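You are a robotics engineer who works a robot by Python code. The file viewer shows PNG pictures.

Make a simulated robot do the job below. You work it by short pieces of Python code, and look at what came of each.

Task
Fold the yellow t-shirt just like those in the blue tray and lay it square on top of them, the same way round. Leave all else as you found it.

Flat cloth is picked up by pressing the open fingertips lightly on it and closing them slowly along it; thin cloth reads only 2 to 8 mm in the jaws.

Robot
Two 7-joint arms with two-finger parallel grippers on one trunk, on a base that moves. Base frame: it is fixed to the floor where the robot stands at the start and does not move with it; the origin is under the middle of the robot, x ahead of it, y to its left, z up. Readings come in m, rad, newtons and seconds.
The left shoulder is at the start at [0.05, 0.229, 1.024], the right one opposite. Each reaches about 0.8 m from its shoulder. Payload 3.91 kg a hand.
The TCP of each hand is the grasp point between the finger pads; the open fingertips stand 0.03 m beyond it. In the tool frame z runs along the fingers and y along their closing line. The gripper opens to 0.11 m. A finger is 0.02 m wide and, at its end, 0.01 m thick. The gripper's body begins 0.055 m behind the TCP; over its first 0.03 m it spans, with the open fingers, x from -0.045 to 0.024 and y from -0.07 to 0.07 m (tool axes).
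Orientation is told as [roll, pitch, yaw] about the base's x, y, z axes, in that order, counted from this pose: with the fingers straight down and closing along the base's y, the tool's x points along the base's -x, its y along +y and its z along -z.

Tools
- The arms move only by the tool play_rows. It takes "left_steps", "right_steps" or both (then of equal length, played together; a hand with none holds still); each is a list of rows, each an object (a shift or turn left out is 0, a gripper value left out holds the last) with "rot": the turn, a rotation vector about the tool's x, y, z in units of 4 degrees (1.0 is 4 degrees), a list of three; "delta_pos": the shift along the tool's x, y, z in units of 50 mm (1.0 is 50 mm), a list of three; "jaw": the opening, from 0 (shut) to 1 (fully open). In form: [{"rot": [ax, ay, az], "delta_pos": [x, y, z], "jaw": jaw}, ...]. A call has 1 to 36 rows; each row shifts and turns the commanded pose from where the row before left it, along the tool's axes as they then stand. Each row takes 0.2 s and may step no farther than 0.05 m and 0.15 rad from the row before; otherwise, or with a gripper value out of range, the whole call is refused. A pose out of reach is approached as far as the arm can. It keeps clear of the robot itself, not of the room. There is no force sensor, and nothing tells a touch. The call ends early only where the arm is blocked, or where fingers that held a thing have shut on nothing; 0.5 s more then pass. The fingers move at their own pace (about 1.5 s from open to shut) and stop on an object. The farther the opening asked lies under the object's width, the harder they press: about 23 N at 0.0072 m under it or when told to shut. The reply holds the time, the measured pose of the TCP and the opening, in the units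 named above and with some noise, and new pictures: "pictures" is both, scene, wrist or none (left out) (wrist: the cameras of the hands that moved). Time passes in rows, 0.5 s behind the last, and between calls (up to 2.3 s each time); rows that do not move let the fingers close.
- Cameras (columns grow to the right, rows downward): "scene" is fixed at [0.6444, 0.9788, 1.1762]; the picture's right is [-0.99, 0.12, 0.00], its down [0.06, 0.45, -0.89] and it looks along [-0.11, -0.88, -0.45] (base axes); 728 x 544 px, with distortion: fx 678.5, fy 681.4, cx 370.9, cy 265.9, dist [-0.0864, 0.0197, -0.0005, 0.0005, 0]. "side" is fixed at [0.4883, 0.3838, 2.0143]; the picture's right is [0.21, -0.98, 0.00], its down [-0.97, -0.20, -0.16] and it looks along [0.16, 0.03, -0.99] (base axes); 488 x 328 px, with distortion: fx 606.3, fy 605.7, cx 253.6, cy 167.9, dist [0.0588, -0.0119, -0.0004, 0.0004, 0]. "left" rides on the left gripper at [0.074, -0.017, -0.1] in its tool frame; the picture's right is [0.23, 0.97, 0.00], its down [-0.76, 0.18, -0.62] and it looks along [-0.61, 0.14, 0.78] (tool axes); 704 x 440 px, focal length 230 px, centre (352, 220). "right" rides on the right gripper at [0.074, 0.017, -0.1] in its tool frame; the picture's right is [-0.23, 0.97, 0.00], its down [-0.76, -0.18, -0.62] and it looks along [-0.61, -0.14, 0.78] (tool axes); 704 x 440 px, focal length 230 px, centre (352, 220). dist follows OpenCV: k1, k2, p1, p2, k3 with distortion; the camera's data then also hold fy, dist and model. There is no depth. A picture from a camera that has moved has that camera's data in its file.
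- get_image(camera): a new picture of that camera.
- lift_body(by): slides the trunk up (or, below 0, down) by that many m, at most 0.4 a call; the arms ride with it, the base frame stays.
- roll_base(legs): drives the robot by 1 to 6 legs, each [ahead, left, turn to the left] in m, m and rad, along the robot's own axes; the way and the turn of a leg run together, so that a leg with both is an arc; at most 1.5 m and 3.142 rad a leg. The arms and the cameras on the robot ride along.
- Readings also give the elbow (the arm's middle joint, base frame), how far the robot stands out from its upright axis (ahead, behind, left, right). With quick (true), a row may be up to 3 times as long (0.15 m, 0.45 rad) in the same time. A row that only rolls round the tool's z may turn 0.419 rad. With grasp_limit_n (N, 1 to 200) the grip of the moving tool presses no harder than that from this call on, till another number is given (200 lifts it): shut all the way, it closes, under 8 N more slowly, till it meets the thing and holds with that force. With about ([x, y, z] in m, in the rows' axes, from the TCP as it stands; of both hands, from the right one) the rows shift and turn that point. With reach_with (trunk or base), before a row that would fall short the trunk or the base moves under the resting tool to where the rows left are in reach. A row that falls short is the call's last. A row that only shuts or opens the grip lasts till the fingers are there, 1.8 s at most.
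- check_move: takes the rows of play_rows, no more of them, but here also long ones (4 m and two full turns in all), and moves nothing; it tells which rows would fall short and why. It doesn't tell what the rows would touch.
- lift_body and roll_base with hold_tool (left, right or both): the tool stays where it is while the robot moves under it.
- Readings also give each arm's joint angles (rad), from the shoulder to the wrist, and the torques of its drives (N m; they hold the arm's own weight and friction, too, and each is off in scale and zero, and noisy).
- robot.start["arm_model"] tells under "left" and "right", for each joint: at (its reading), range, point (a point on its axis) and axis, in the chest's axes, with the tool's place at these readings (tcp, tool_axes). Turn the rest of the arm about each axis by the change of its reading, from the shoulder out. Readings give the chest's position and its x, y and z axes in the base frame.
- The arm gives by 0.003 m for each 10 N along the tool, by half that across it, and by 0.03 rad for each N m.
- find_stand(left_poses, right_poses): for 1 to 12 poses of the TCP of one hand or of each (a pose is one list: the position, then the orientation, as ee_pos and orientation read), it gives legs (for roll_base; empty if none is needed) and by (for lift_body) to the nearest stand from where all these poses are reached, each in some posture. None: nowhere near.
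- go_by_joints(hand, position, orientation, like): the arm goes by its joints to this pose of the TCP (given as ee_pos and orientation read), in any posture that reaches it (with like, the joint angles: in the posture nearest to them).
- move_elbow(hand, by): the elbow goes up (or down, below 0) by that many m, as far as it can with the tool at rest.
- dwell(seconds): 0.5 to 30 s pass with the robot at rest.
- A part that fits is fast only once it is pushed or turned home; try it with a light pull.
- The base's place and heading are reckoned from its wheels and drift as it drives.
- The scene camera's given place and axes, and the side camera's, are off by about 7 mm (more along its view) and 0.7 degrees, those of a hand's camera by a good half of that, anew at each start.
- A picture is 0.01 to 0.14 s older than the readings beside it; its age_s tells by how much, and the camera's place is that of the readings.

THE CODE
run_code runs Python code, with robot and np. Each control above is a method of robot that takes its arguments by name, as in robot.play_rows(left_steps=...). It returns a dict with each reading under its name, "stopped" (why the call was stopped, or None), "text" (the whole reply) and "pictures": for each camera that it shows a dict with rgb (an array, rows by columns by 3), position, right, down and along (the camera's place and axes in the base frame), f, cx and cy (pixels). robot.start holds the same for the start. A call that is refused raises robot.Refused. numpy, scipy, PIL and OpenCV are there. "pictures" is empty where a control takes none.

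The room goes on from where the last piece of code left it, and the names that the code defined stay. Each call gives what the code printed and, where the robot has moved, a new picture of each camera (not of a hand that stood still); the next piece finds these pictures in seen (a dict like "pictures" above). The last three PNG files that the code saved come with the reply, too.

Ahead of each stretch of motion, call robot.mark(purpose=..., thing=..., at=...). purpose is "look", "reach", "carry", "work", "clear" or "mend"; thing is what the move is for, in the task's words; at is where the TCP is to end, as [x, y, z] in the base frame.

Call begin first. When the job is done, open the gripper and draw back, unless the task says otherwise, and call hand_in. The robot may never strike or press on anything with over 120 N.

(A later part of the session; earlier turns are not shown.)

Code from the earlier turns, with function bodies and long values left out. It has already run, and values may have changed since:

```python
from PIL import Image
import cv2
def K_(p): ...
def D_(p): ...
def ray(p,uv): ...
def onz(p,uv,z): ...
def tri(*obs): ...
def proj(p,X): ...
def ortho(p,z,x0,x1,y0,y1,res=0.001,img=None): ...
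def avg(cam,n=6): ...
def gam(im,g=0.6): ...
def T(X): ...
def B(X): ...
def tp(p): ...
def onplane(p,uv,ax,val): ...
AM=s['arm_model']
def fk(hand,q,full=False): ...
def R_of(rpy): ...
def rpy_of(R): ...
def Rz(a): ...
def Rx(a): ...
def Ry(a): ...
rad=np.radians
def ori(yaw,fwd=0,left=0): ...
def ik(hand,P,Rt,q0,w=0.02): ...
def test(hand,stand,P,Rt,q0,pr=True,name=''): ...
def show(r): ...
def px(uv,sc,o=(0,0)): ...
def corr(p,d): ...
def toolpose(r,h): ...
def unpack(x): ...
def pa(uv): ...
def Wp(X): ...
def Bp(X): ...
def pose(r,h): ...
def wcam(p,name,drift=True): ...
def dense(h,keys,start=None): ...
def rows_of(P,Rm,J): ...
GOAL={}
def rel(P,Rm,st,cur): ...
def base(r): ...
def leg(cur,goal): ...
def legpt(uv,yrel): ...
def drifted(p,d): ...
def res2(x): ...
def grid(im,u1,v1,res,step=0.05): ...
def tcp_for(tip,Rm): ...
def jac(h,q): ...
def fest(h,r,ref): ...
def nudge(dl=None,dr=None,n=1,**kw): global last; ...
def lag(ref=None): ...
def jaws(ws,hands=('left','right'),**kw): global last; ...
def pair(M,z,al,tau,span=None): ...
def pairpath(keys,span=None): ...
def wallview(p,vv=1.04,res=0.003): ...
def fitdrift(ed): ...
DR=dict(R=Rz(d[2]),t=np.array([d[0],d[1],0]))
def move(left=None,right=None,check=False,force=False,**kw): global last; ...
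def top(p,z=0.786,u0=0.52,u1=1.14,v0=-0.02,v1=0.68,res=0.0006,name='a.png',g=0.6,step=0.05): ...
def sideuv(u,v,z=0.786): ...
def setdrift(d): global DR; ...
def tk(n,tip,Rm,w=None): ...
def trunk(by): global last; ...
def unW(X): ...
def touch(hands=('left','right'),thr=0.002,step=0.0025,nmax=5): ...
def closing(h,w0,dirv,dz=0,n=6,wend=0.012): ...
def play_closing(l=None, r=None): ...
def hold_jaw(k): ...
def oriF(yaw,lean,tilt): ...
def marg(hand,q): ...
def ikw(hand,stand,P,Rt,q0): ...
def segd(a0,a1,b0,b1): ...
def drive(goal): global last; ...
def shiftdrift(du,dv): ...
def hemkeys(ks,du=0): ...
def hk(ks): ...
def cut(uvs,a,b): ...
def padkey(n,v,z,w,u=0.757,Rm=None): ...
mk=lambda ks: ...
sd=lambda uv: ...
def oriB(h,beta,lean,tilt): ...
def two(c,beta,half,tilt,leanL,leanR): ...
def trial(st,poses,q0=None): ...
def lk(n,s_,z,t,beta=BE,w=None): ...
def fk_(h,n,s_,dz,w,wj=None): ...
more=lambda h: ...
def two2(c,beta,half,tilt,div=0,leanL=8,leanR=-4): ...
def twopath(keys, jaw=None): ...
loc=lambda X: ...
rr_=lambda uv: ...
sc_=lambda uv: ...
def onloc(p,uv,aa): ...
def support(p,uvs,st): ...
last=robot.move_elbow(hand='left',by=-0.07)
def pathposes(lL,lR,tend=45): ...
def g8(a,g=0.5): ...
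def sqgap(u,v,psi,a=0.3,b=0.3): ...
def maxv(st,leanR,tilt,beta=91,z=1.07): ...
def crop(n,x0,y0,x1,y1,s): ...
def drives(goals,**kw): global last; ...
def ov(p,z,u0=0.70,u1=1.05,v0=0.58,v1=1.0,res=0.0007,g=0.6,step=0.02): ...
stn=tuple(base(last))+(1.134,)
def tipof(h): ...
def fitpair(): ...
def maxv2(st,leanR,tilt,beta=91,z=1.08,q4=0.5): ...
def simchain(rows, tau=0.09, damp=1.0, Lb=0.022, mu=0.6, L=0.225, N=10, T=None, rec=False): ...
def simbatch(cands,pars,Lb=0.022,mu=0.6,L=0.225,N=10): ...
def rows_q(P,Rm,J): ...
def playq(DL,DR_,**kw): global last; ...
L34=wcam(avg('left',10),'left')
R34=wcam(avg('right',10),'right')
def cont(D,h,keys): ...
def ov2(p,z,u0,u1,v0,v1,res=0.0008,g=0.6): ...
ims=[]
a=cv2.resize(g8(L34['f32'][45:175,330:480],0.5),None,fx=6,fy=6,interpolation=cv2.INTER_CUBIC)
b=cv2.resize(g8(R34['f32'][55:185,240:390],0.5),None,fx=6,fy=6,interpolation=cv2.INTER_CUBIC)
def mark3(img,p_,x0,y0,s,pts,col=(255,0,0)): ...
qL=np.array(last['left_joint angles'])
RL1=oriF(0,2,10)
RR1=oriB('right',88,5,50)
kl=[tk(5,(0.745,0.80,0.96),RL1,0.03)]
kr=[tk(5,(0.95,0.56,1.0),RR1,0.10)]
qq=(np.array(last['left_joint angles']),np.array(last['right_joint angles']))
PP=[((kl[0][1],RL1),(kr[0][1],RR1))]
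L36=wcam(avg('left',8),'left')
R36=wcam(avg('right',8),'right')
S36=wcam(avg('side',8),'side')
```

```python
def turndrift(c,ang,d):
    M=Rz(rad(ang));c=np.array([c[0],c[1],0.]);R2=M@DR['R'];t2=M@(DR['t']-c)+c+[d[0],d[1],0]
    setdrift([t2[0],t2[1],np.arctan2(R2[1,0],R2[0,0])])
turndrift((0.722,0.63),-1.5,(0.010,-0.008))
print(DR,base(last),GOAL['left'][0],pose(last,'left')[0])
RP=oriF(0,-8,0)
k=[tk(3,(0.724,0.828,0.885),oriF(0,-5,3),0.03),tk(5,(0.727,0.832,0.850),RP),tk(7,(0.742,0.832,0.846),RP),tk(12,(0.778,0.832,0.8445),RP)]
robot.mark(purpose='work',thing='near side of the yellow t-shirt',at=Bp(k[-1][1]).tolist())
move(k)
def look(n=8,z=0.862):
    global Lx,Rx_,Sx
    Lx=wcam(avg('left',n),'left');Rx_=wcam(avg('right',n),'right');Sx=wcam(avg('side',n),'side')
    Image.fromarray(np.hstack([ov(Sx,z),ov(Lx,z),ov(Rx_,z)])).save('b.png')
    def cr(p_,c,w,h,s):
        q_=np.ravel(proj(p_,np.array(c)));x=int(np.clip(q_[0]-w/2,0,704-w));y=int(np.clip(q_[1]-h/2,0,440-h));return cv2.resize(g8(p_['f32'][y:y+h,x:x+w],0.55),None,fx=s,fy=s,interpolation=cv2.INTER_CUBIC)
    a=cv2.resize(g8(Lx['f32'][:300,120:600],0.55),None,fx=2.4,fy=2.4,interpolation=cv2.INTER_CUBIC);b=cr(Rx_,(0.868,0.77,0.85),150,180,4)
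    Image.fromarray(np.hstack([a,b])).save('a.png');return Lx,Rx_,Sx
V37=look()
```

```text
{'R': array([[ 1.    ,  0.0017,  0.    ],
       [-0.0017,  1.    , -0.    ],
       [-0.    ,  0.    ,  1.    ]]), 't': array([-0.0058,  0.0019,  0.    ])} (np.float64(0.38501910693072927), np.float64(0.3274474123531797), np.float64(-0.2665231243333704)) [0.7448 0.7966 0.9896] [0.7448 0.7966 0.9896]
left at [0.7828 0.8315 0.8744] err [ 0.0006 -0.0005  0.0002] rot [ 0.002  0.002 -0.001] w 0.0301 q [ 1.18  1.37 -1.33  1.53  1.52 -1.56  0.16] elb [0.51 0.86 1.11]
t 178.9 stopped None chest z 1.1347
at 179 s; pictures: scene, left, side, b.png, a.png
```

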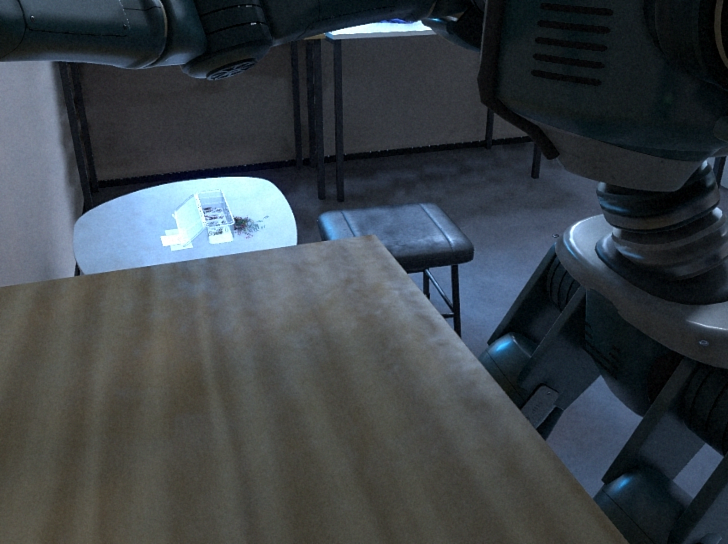

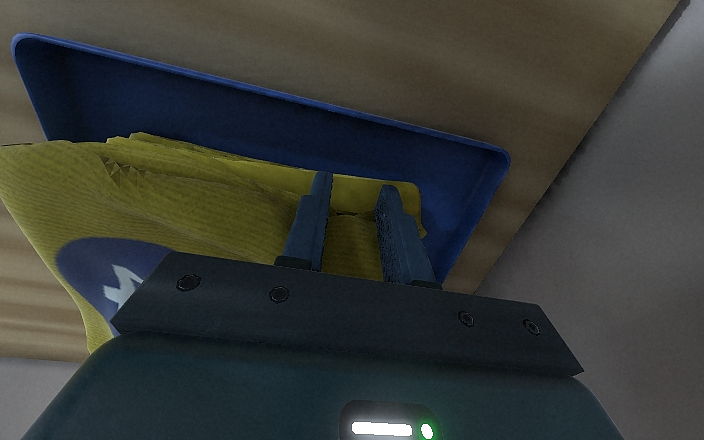

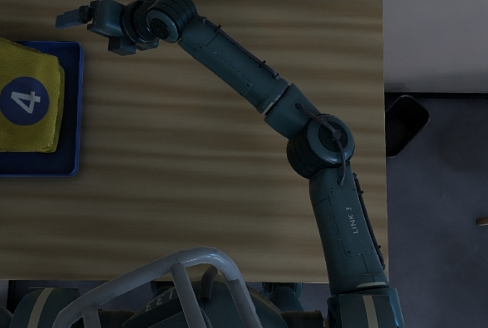

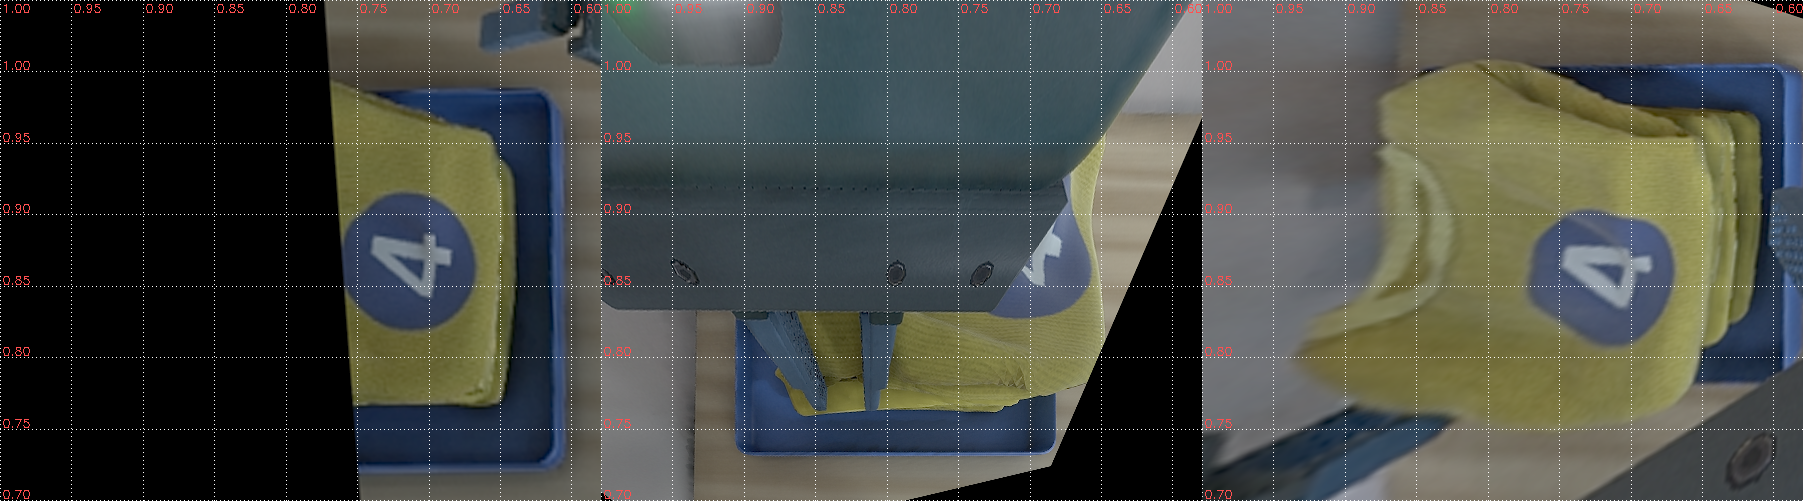

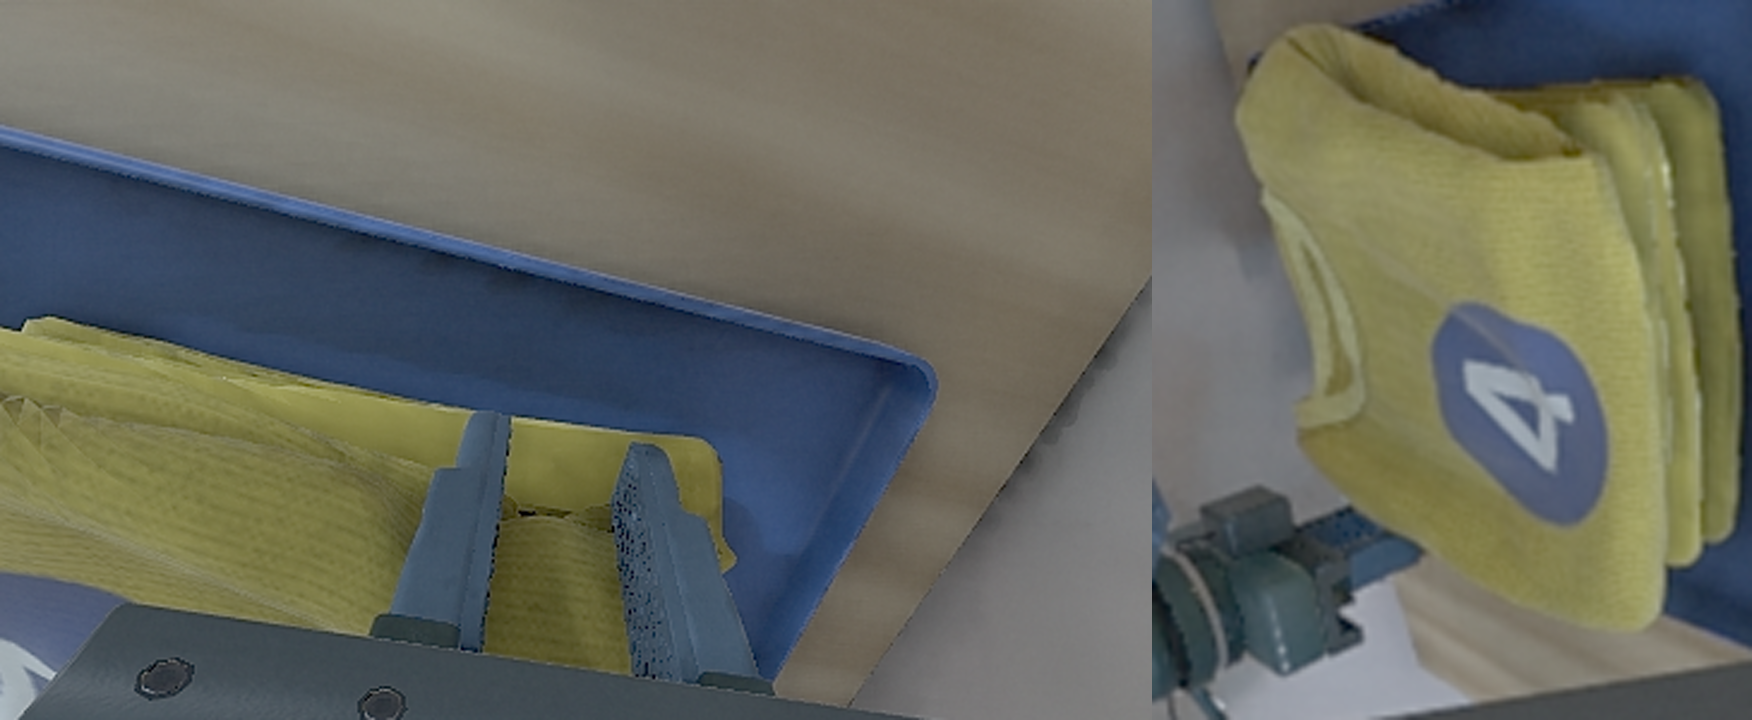

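```python
k=[tk(2,(0.758,0.832,0.850),RP),tk(4,(0.752,0.832,0.905),oriF(0,-4,0)),tk(7,(0.79,0.832,0.955),oriF(0,0,0),0.045)]
robot.mark(purpose='reach',thing='near side of the yellow t-shirt',at=Bp(k[-1][1]).tolist())
move(k)
V38=look()
```

```text
left at [0.7903 0.8315 0.9856] err [ 0.0003 -0.0005  0.0006] rot [-0.001  0.    -0.003] w 0.0451 q [ 1.31  1.44 -1.15  1.62  1.55 -1.74  0.17] elb [0.5  0.86 1.13]
t 181.0 stopped None chest z 1.1347
at 181 s; pictures: scene, left, side, b.png, a.png
```

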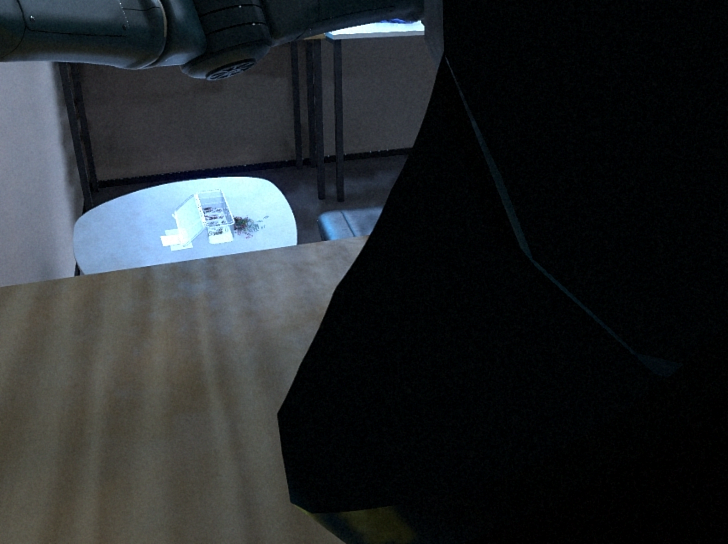

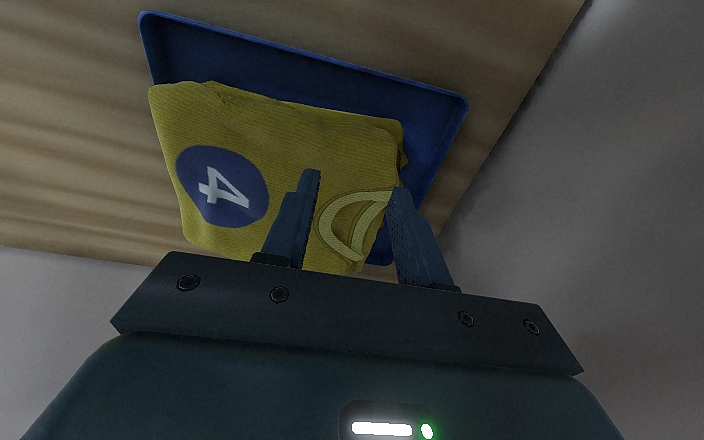

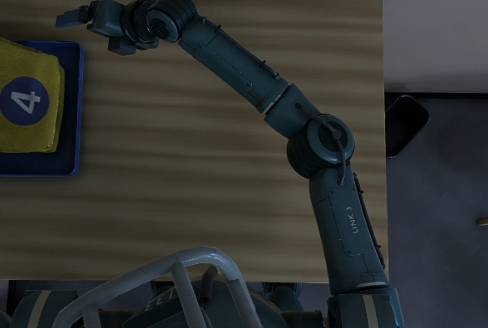

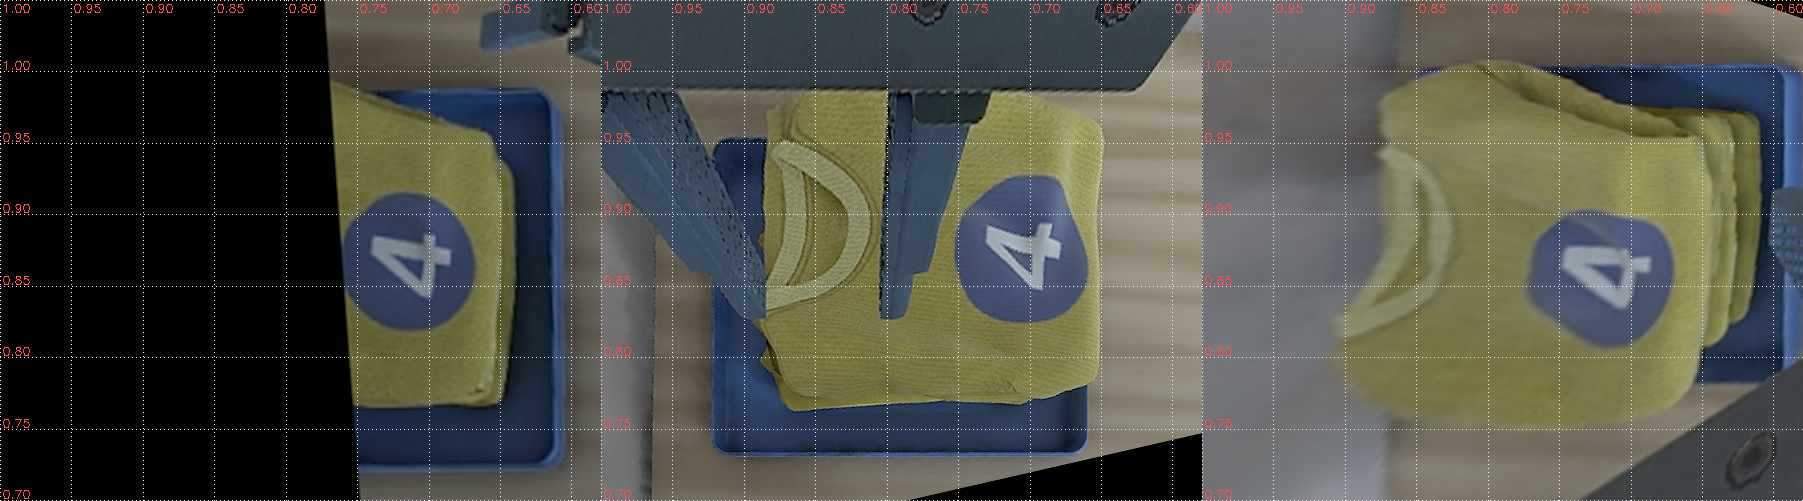

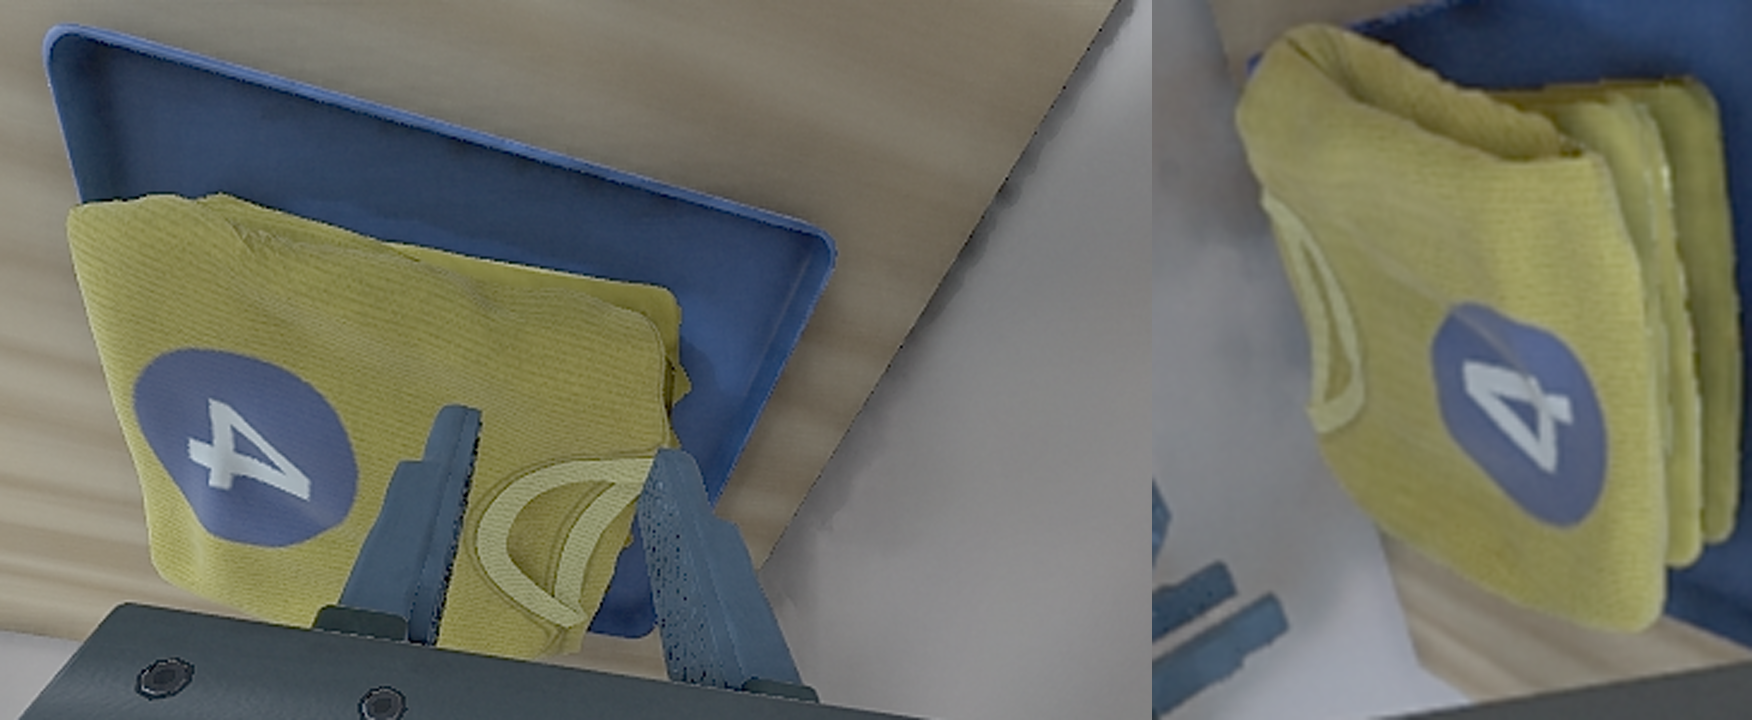

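```python
k=[tk(5,(0.985,0.822,0.935),oriF(0,18,0),0.03),tk(7,(1.028,0.82,0.895),oriF(0,22,0)),tk(9,(1.033,0.82,0.845),oriF(0,22,0)),tk(11,(1.015,0.82,0.838),oriF(0,20,0)),tk(15,(0.985,0.82,0.845),oriF(0,16,0)),tk(19,(0.958,0.82,0.846),oriF(0,12,0))]
robot.mark(purpose='work',thing='far side of the yellow t-shirt',at=Bp(k[-1][1]).tolist())
move(k)
V39=look()
```

```text
left at [0.9514 0.8197 0.8757] err [-0.0004 -0.0003  0.0004] rot [-0.002 -0.004  0.001] w 0.0301 q [ 1.22  1.   -1.22  1.06  1.38 -1.32  0.03] elb [0.61 0.81 1.08]
t 185.1 stopped None chest z 1.1342
at 185 s; pictures: scene, left, side, b.png, a.png
```

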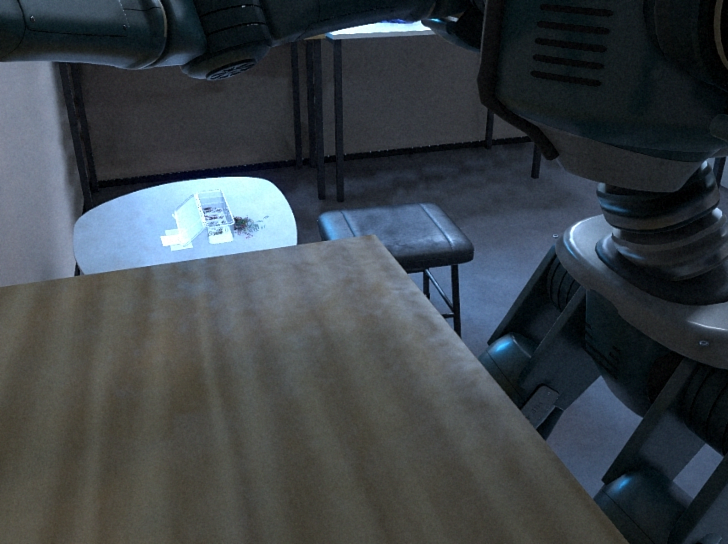

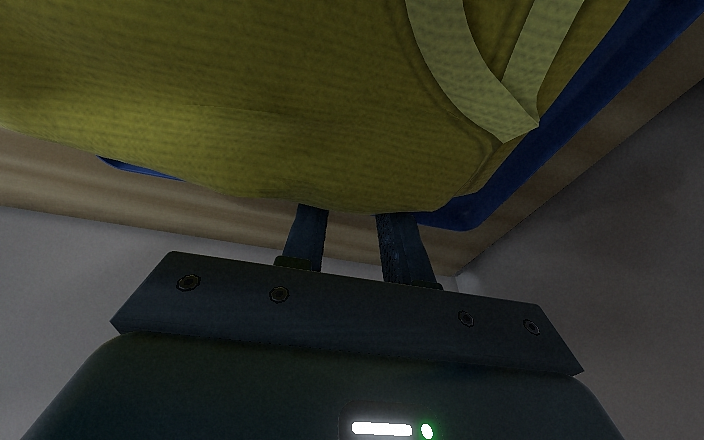

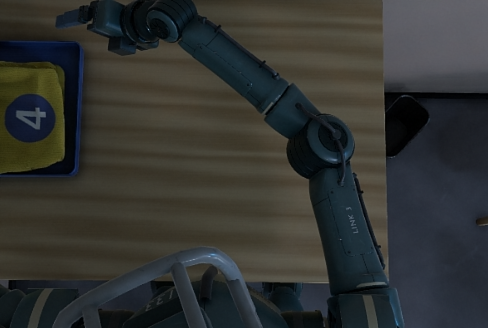

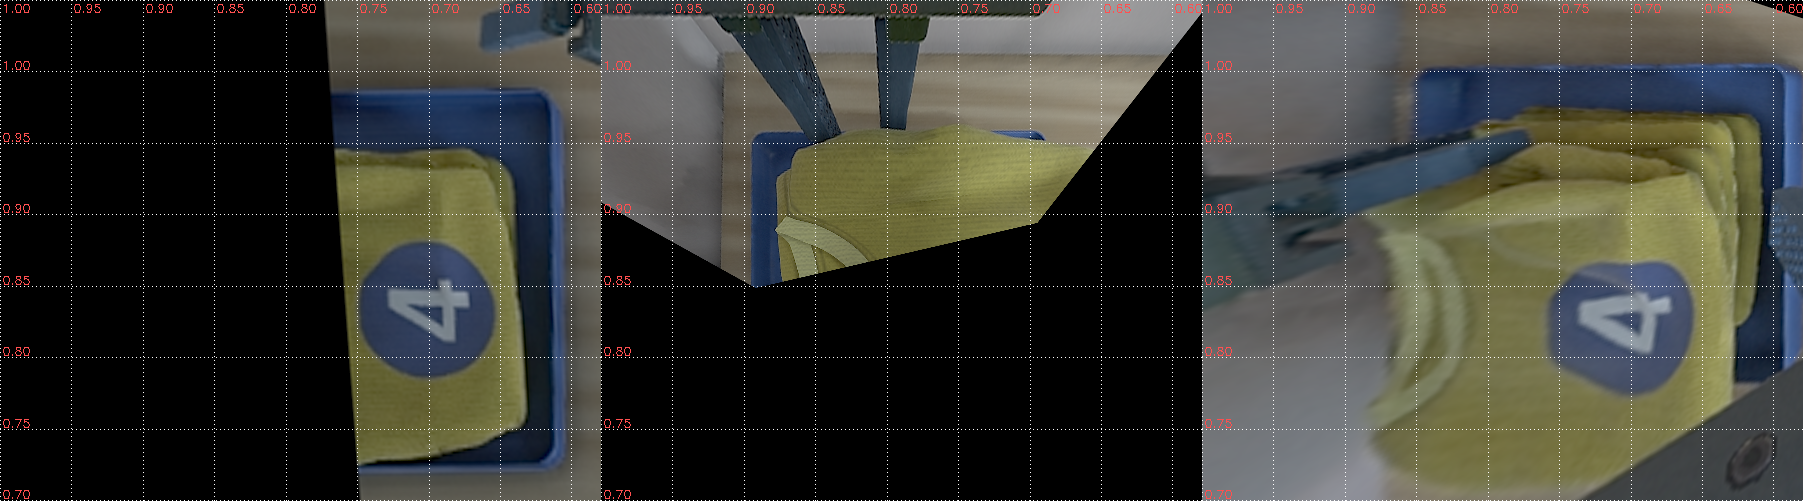

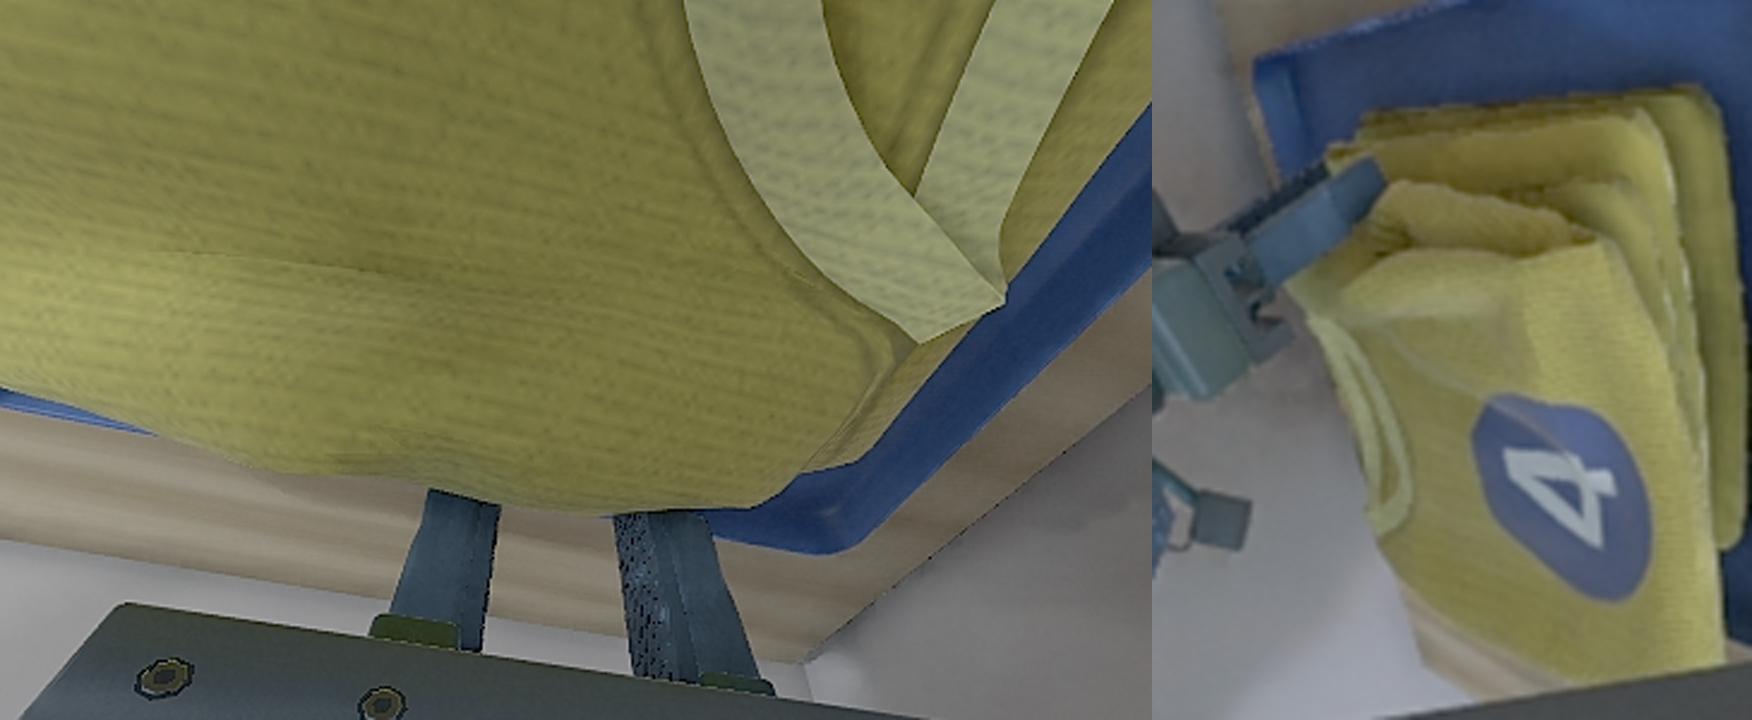

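```python
stn=tuple(base(last))+(1.134,);print(stn,np.array(AM['left']['range']).T.round(2))
qL0=np.array(last['left_joint angles']);qR0=np.array(last['right_joint angles'])
def blade(tip,Rm,w):
    # TCP so that the lower finger's tip centre is at tip
    y=Rm[:,1]*np.sign(Rm[2,1]);return tcp_for(np.array(tip)+y*(w/2+0.005),Rm)
def simpath(h,D,q,stand=None,every=2):
    for i in range(1,len(D[0])):
        q,e,P_=ikw(h,stand or stn,D[0][i],D[1][i],q)
        if i%every==0 or i==len(D[0])-1: print('  ',i,'e %.4f m %.2f'%(e,marg(h,q)),q.round(2),'elb',P_[3].round(2),'wr',P_[5].round(2))
    return q
for yaw,az,ln in ((-90,0,75),(90,0,75),(-90,-15,70)):
    RB=Rz(rad(az))@oriF(yaw,ln,0);Rm1=Rz(rad(az/2))@oriF(yaw/2,40,0)
    k=[tk(2,(0.975,0.82,0.86),oriF(0,14,0)),tk(5,(0.96,0.82,0.95),oriF(yaw/8,20,0),0.05),tk(11,(0.80,0.83,0.99),Rm1,0.09),(18,blade((0.68,0.835,0.90),RB,0.1),RB,0.1),(20,blade((0.68,0.835,0.855),RB,0.1),RB,0.1),(26,blade((0.79,0.835,0.855),RB,0.1),RB,0.1)]
    print(yaw,az,ln);simpath('left',dense('left',k,GOAL['left']),qL0,every=5)
for tip in ((0.85,0.73,0.858),(0.85,0.76,0.858),(0.84,0.78,0.858)):
  for ch in (1.134,1.07):
    for b,t in ((58,55),(58,65)):
        Rm=oriB('right',b,0,t);q,e,P_=ikw('right',stn[:3]+(ch,),tcp_for(tip,Rm),Rm,qR0);print(tip,ch,b,t,'e %.4f m %.2f'%(e,marg('right',q)),q.round(2))
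```

```text
(np.float64(0.38501910693072927), np.float64(0.3274474123531797), np.float64(-0.2665231243333704), 1.134) [[-1.15 -0.4  -2.57  0.03 -2.86 -2.01 -3.  ]
 [ 2.97  2.57  2.57  2.51  2.86  2.01  3.  ]]
-90 0 75
   5 e 0.0000 m 0.62 [ 1.37  1.12 -1.18  1.23  1.39 -1.39 -0.11] elb [0.59 0.83 1.11] wr [0.88 0.82 1.16]
   10 e 0.0000 m 0.55 [ 1.29  1.78 -1.24  1.96  1.49 -0.98 -0.45] elb [0.39 0.86 1.15] wr [0.69 0.83 1.16]
   15 e 0.0000 m 0.21 [ 1.3   2.32 -1.65  2.3   1.3  -0.2  -1.02] elb [0.25 0.8  1.18] wr [0.53 0.82 1.09]
   20 e 0.0000 m 0.30 [ 1.38  2.27 -2.16  2.14  1.13  0.41 -1.48] elb [0.25 0.81 1.16] wr [0.48 0.83 0.97]
   25 e 0.0000 m 0.46 [ 1.42  2.02 -2.1   2.06  1.6   0.36 -1.84] elb [0.32 0.84 1.14] wr [0.56 0.83 0.97]
   26 e 0.0000 m 0.50 [ 1.4   1.92 -2.05  2.01  1.75  0.37 -1.93] elb [0.35 0.85 1.14] wr [0.59 0.83 0.97]
90 0 75
   5 e 0.0000 m 0.62 [ 1.36  1.12 -1.16  1.23  1.38 -1.39  0.28] elb [0.59 0.83 1.11] wr [0.88 0.82 1.16]
   10 e 0.0000 m 0.57 [ 1.26  1.79 -1.21  1.94  1.54 -0.96  0.89] elb [0.39 0.86 1.16] wr [0.69 0.83 1.16]
   15 e 0.0000 m 0.24 [ 1.54  2.33 -1.73  2.22  1.87 -0.4   0.82] elb [0.24 0.8  1.14] wr [0.53 0.85 1.09]
   20 e 0.0000 m 0.01 [ 1.91  2.56 -2.23  2.14  2.45 -0.26  0.13] elb [0.21 0.74 1.04] wr [0.48 0.84 0.97]
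   25 e 0.0000 m 0.23 [ 1.98  2.26 -2.34  2.06  2.33 -0.04  0.36] elb [0.27 0.81 1.05] wr [0.56 0.84 0.97]
   26 e 0.0000 m 0.18 [ 2.02  2.13 -2.39  2.01  2.31  0.04  0.43] elb [0.3  0.83 1.05] wr [0.59 0.84 0.97]
-90 -15 70
   5 e 0.0000 m 0.62 [ 1.37  1.12 -1.18  1.23  1.39 -1.39 -0.11] elb [0.59 0.83 1.11] wr [0.88 0.82 1.16]
   10 e 0.0000 m 0.60 [ 1.29  1.79 -1.24  1.91  1.61 -0.96 -0.64] elb [0.39 0.86 1.15] wr [0.69 0.84 1.16]
   15 e 0.0000 m 0.26 [ 1.65  2.3  -1.74  2.16  1.92 -0.57 -1.8 ] elb [0.25 0.8  1.12] wr [0.54 0.86 1.1 ]
   20 e 0.0000 m 0.02 [ 2.11  2.54 -2.13  1.99  2.14 -0.74 -2.77] elb [0.23 0.75 1.  ] wr [0.5  0.88 0.98]
   25 e 0.0000 m 0.27 [ 2.22  2.29 -2.3   1.9   2.09 -0.56 -2.65] elb [0.29 0.8  1.01] wr [0.58 0.88 0.98]
   26 e 0.0000 m 0.19 [ 2.29  2.2  -2.38  1.85  2.08 -0.51 -2.61] elb [0.32 0.82 1.01] wr [0.61 0.88 0.98]
(0.85, 0.73, 0.858) 1.134 58 55 e 0.0506 m 0.01 [ 1.11 -0.39 -1.57  1.    0.55 -0.55 -0.87]
(0.85, 0.73, 0.858) 1.134 58 65 e 0.0375 m 0.01 [ 1.03 -0.39 -1.57  0.98  0.24 -0.44 -0.68]
(0.85, 0.73, 0.858) 1.07 58 55 e 0.0456 m 0.01 [ 1.28 -0.39 -1.57  1.07  0.7  -0.62 -0.84]
(0.85, 0.73, 0.858) 1.07 58 65 e 0.0311 m 0.01 [ 1.19 -0.39 -1.57  1.06  0.4  -0.53 -0.67]
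(0.85, 0.76, 0.858) 1.134 58 55 e 0.0802 m 0.01 [ 1.09 -0.39 -1.57  1.    0.53 -0.51 -0.86]
(0.85, 0.76, 0.858) 1.134 58 65 e 0.0677 m 0.01 [ 1.02 -0.39 -1.57  0.98  0.23 -0.41 -0.67]
(0.85, 0.76, 0.858) 1.07 58 55 e 0.0752 m 0.01 [ 1.26 -0.39 -1.57  1.07  0.67 -0.57 -0.83]
(0.85, 0.76, 0.858) 1.07 58 65 e 0.0614 m 0.01 [ 1.18 -0.39 -1.57  1.06  0.38 -0.48 -0.67]
(0.84, 0.78, 0.858) 1.134 58 55 e 0.0981 m 0.01 [ 1.08 -0.39 -1.57  1.03  0.49 -0.5  -0.84]
(0.84, 0.78, 0.858) 1.134 58 65 e 0.0858 m 0.01 [ 1.01 -0.39 -1.57  1.01  0.2  -0.41 -0.65]
(0.84, 0.78, 0.858) 1.07 58 55 e 0.0935 m 0.01 [ 1.24 -0.39 -1.57  1.09  0.63 -0.55 -0.81]
(0.84, 0.78, 0.858) 1.07 58 65 e 0.0801 m 0.01 [ 1.16 -0.39 -1.57  1.08  0.35 -0.47 -0.65]
at 185 s; pictures: none, as the robot has not moved
```

```python
k=[tk(2,(0.976,0.82,0.856),oriF(0,14,0)),tk(4,(0.965,0.815,0.92),oriF(0,12,0),0.045),tk(7,(0.875,0.80,0.985),oriF(0,4,0),0.08),tk(10,(0.80,0.785,1.0),oriF(0,-6,0),0.108)]
robot.mark(purpose='clear',thing='yellow t-shirt',at=Bp(k[-1][1]).tolist())
move(k)
V40=look(10)
Image.fromarray(np.hstack([ov2(V40[2],0.862,0.68,1.03,0.6,0.95,0.0006),ov2(V40[0],0.862,0.68,1.03,0.6,0.95,0.0006),ov2(V40[1],0.862,0.68,1.03,0.6,0.95,0.0006)])).save('b.png')
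print(V40[0]['position'],V40[1]['position'])
```

```text
left at [0.8029 0.7848 1.0299] err [-0.0002 -0.0002  0.0001] rot [ 0.002 -0.002 -0.005] w 0.1081 q [ 1.49  1.29 -1.2   1.59  1.58 -1.96  0.31] elb [0.54 0.85 1.13]
t 187.7 stopped None chest z 1.135
[0.7404 0.7657 1.1321] [1.0067 0.4462 1.0751]
at 188 s; pictures: scene, left, side, a.png, b.png
```

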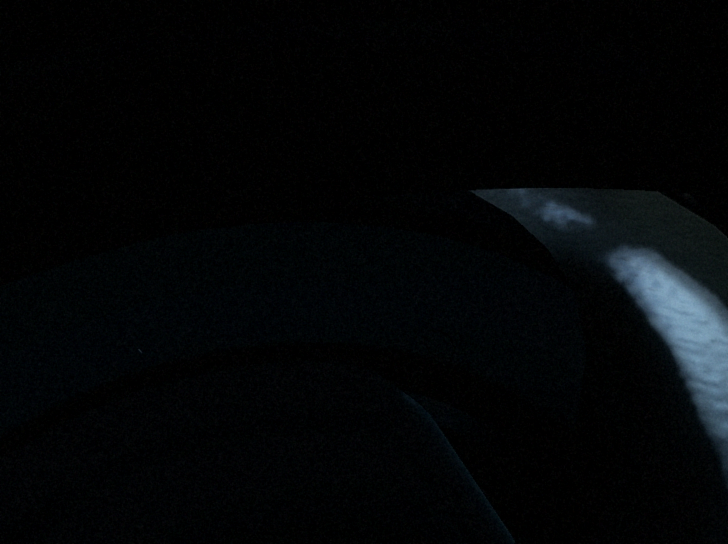

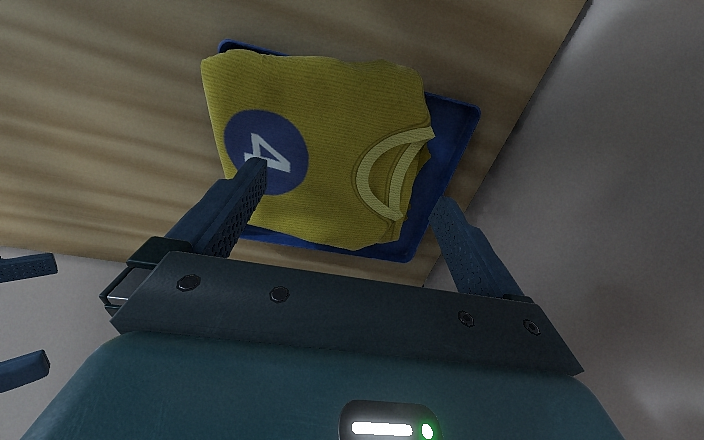

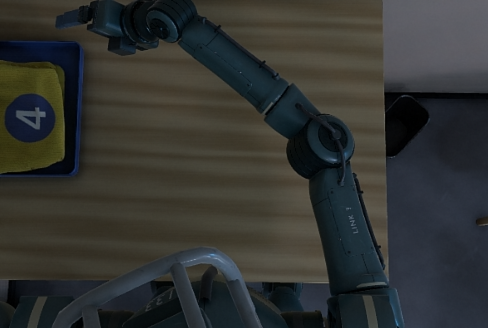

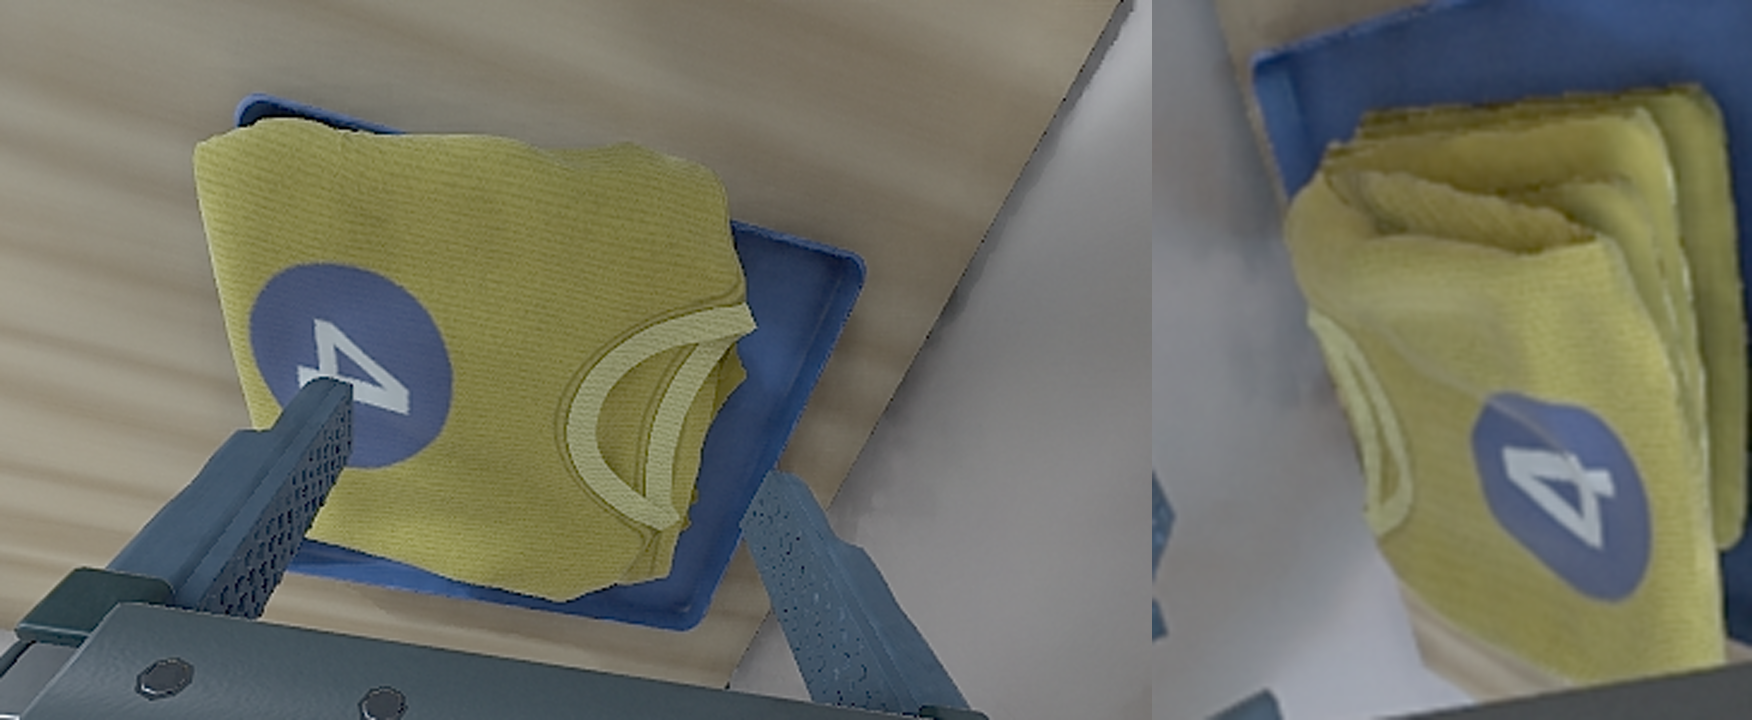

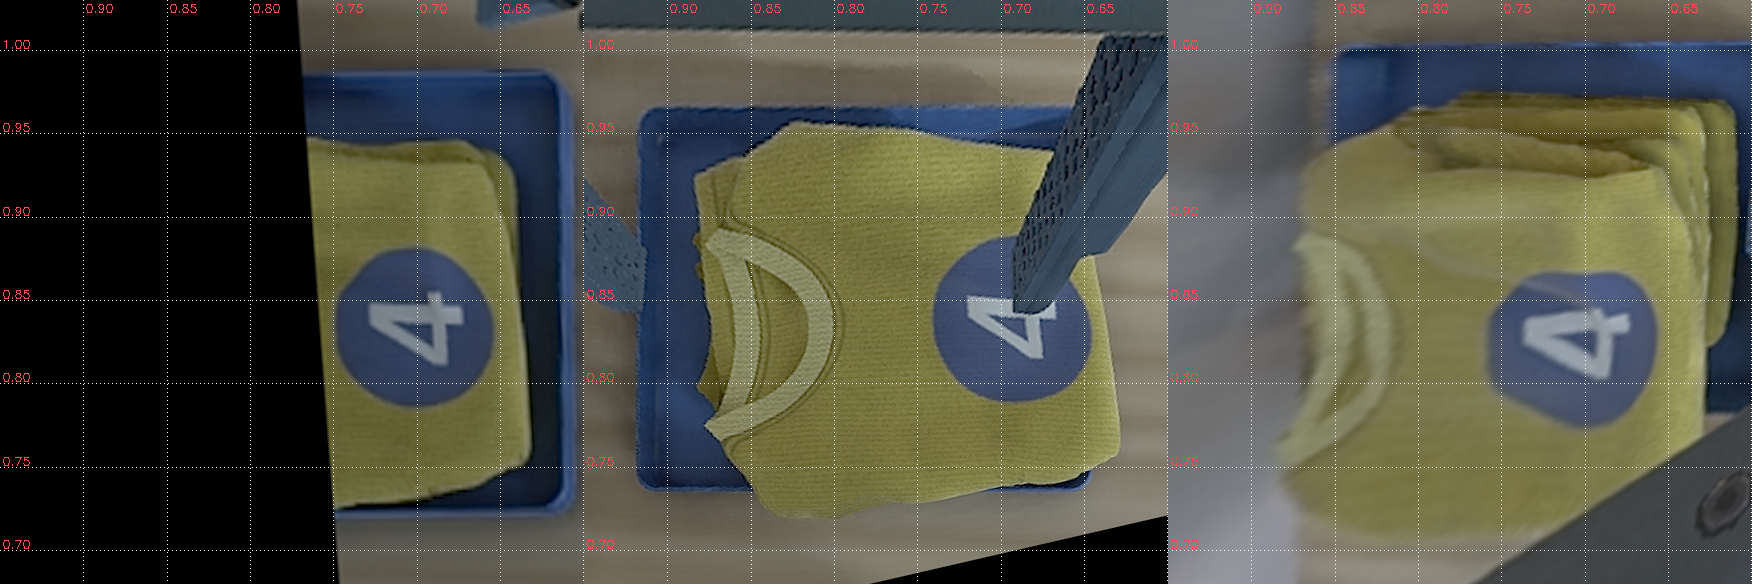

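```python
def sq(anchor,az,lean,w,side=1):
    # pose with the anchor fingertip's centre at anchor; the other finger lies toward -side*(az direction)
    Rm=Rz(rad(az))@oriF(-90,lean,0);y=Rm[:,1]*np.sign(Rm[0,1])*side
    return tcp_for(np.array(anchor)-y*(w/2+0.005),Rm),Rm
P1,Rq=sq((0.818,0.852,0.905),19,5,0.108)
k=[(9,P1,Rq,0.108)]
simpath('left',dense('left',k,GOAL['left']),np.array(last['left_joint angles']),every=3)
robot.mark(purpose='reach',thing='near side of the yellow t-shirt',at=Bp(P1).tolist())
move(k)
V41=look(8)
Image.fromarray(cv2.resize(g8(V41[0]['f32'][:330],0.55),None,fx=2.4,fy=2.4,interpolation=cv2.INTER_CUBIC)).save('a.png');print(V41[0]['position'])
```

```text
   3 e 0.0000 m 0.20 [ 1.47  1.4  -1.3   1.69  1.55 -1.81 -0.13] elb [0.51 0.86 1.13] wr [0.8  0.79 1.19]
   6 e 0.0000 m 0.37 [ 1.42  1.51 -1.35  1.76  1.53 -1.63 -0.57] elb [0.48 0.86 1.13] wr [0.77 0.81 1.15]
   9 e 0.0000 m 0.57 [ 1.34  1.61 -1.39  1.8   1.52 -1.44 -1.03] elb [0.45 0.87 1.14] wr [0.74 0.83 1.12]
left at [0.7592 0.8323 0.9299] err [-0.0008  0.0003  0.0002] rot [ 0.003 -0.003 -0.004] w 0.1081 q [ 1.23  1.61 -1.28  1.81  1.52 -1.43 -1.03] elb [0.45 0.87 1.14]
t 189.9 stopped None chest z 1.135
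[0.7115 0.894  1.0229]
at 190 s; pictures: scene, left, side, b.png, a.png
```

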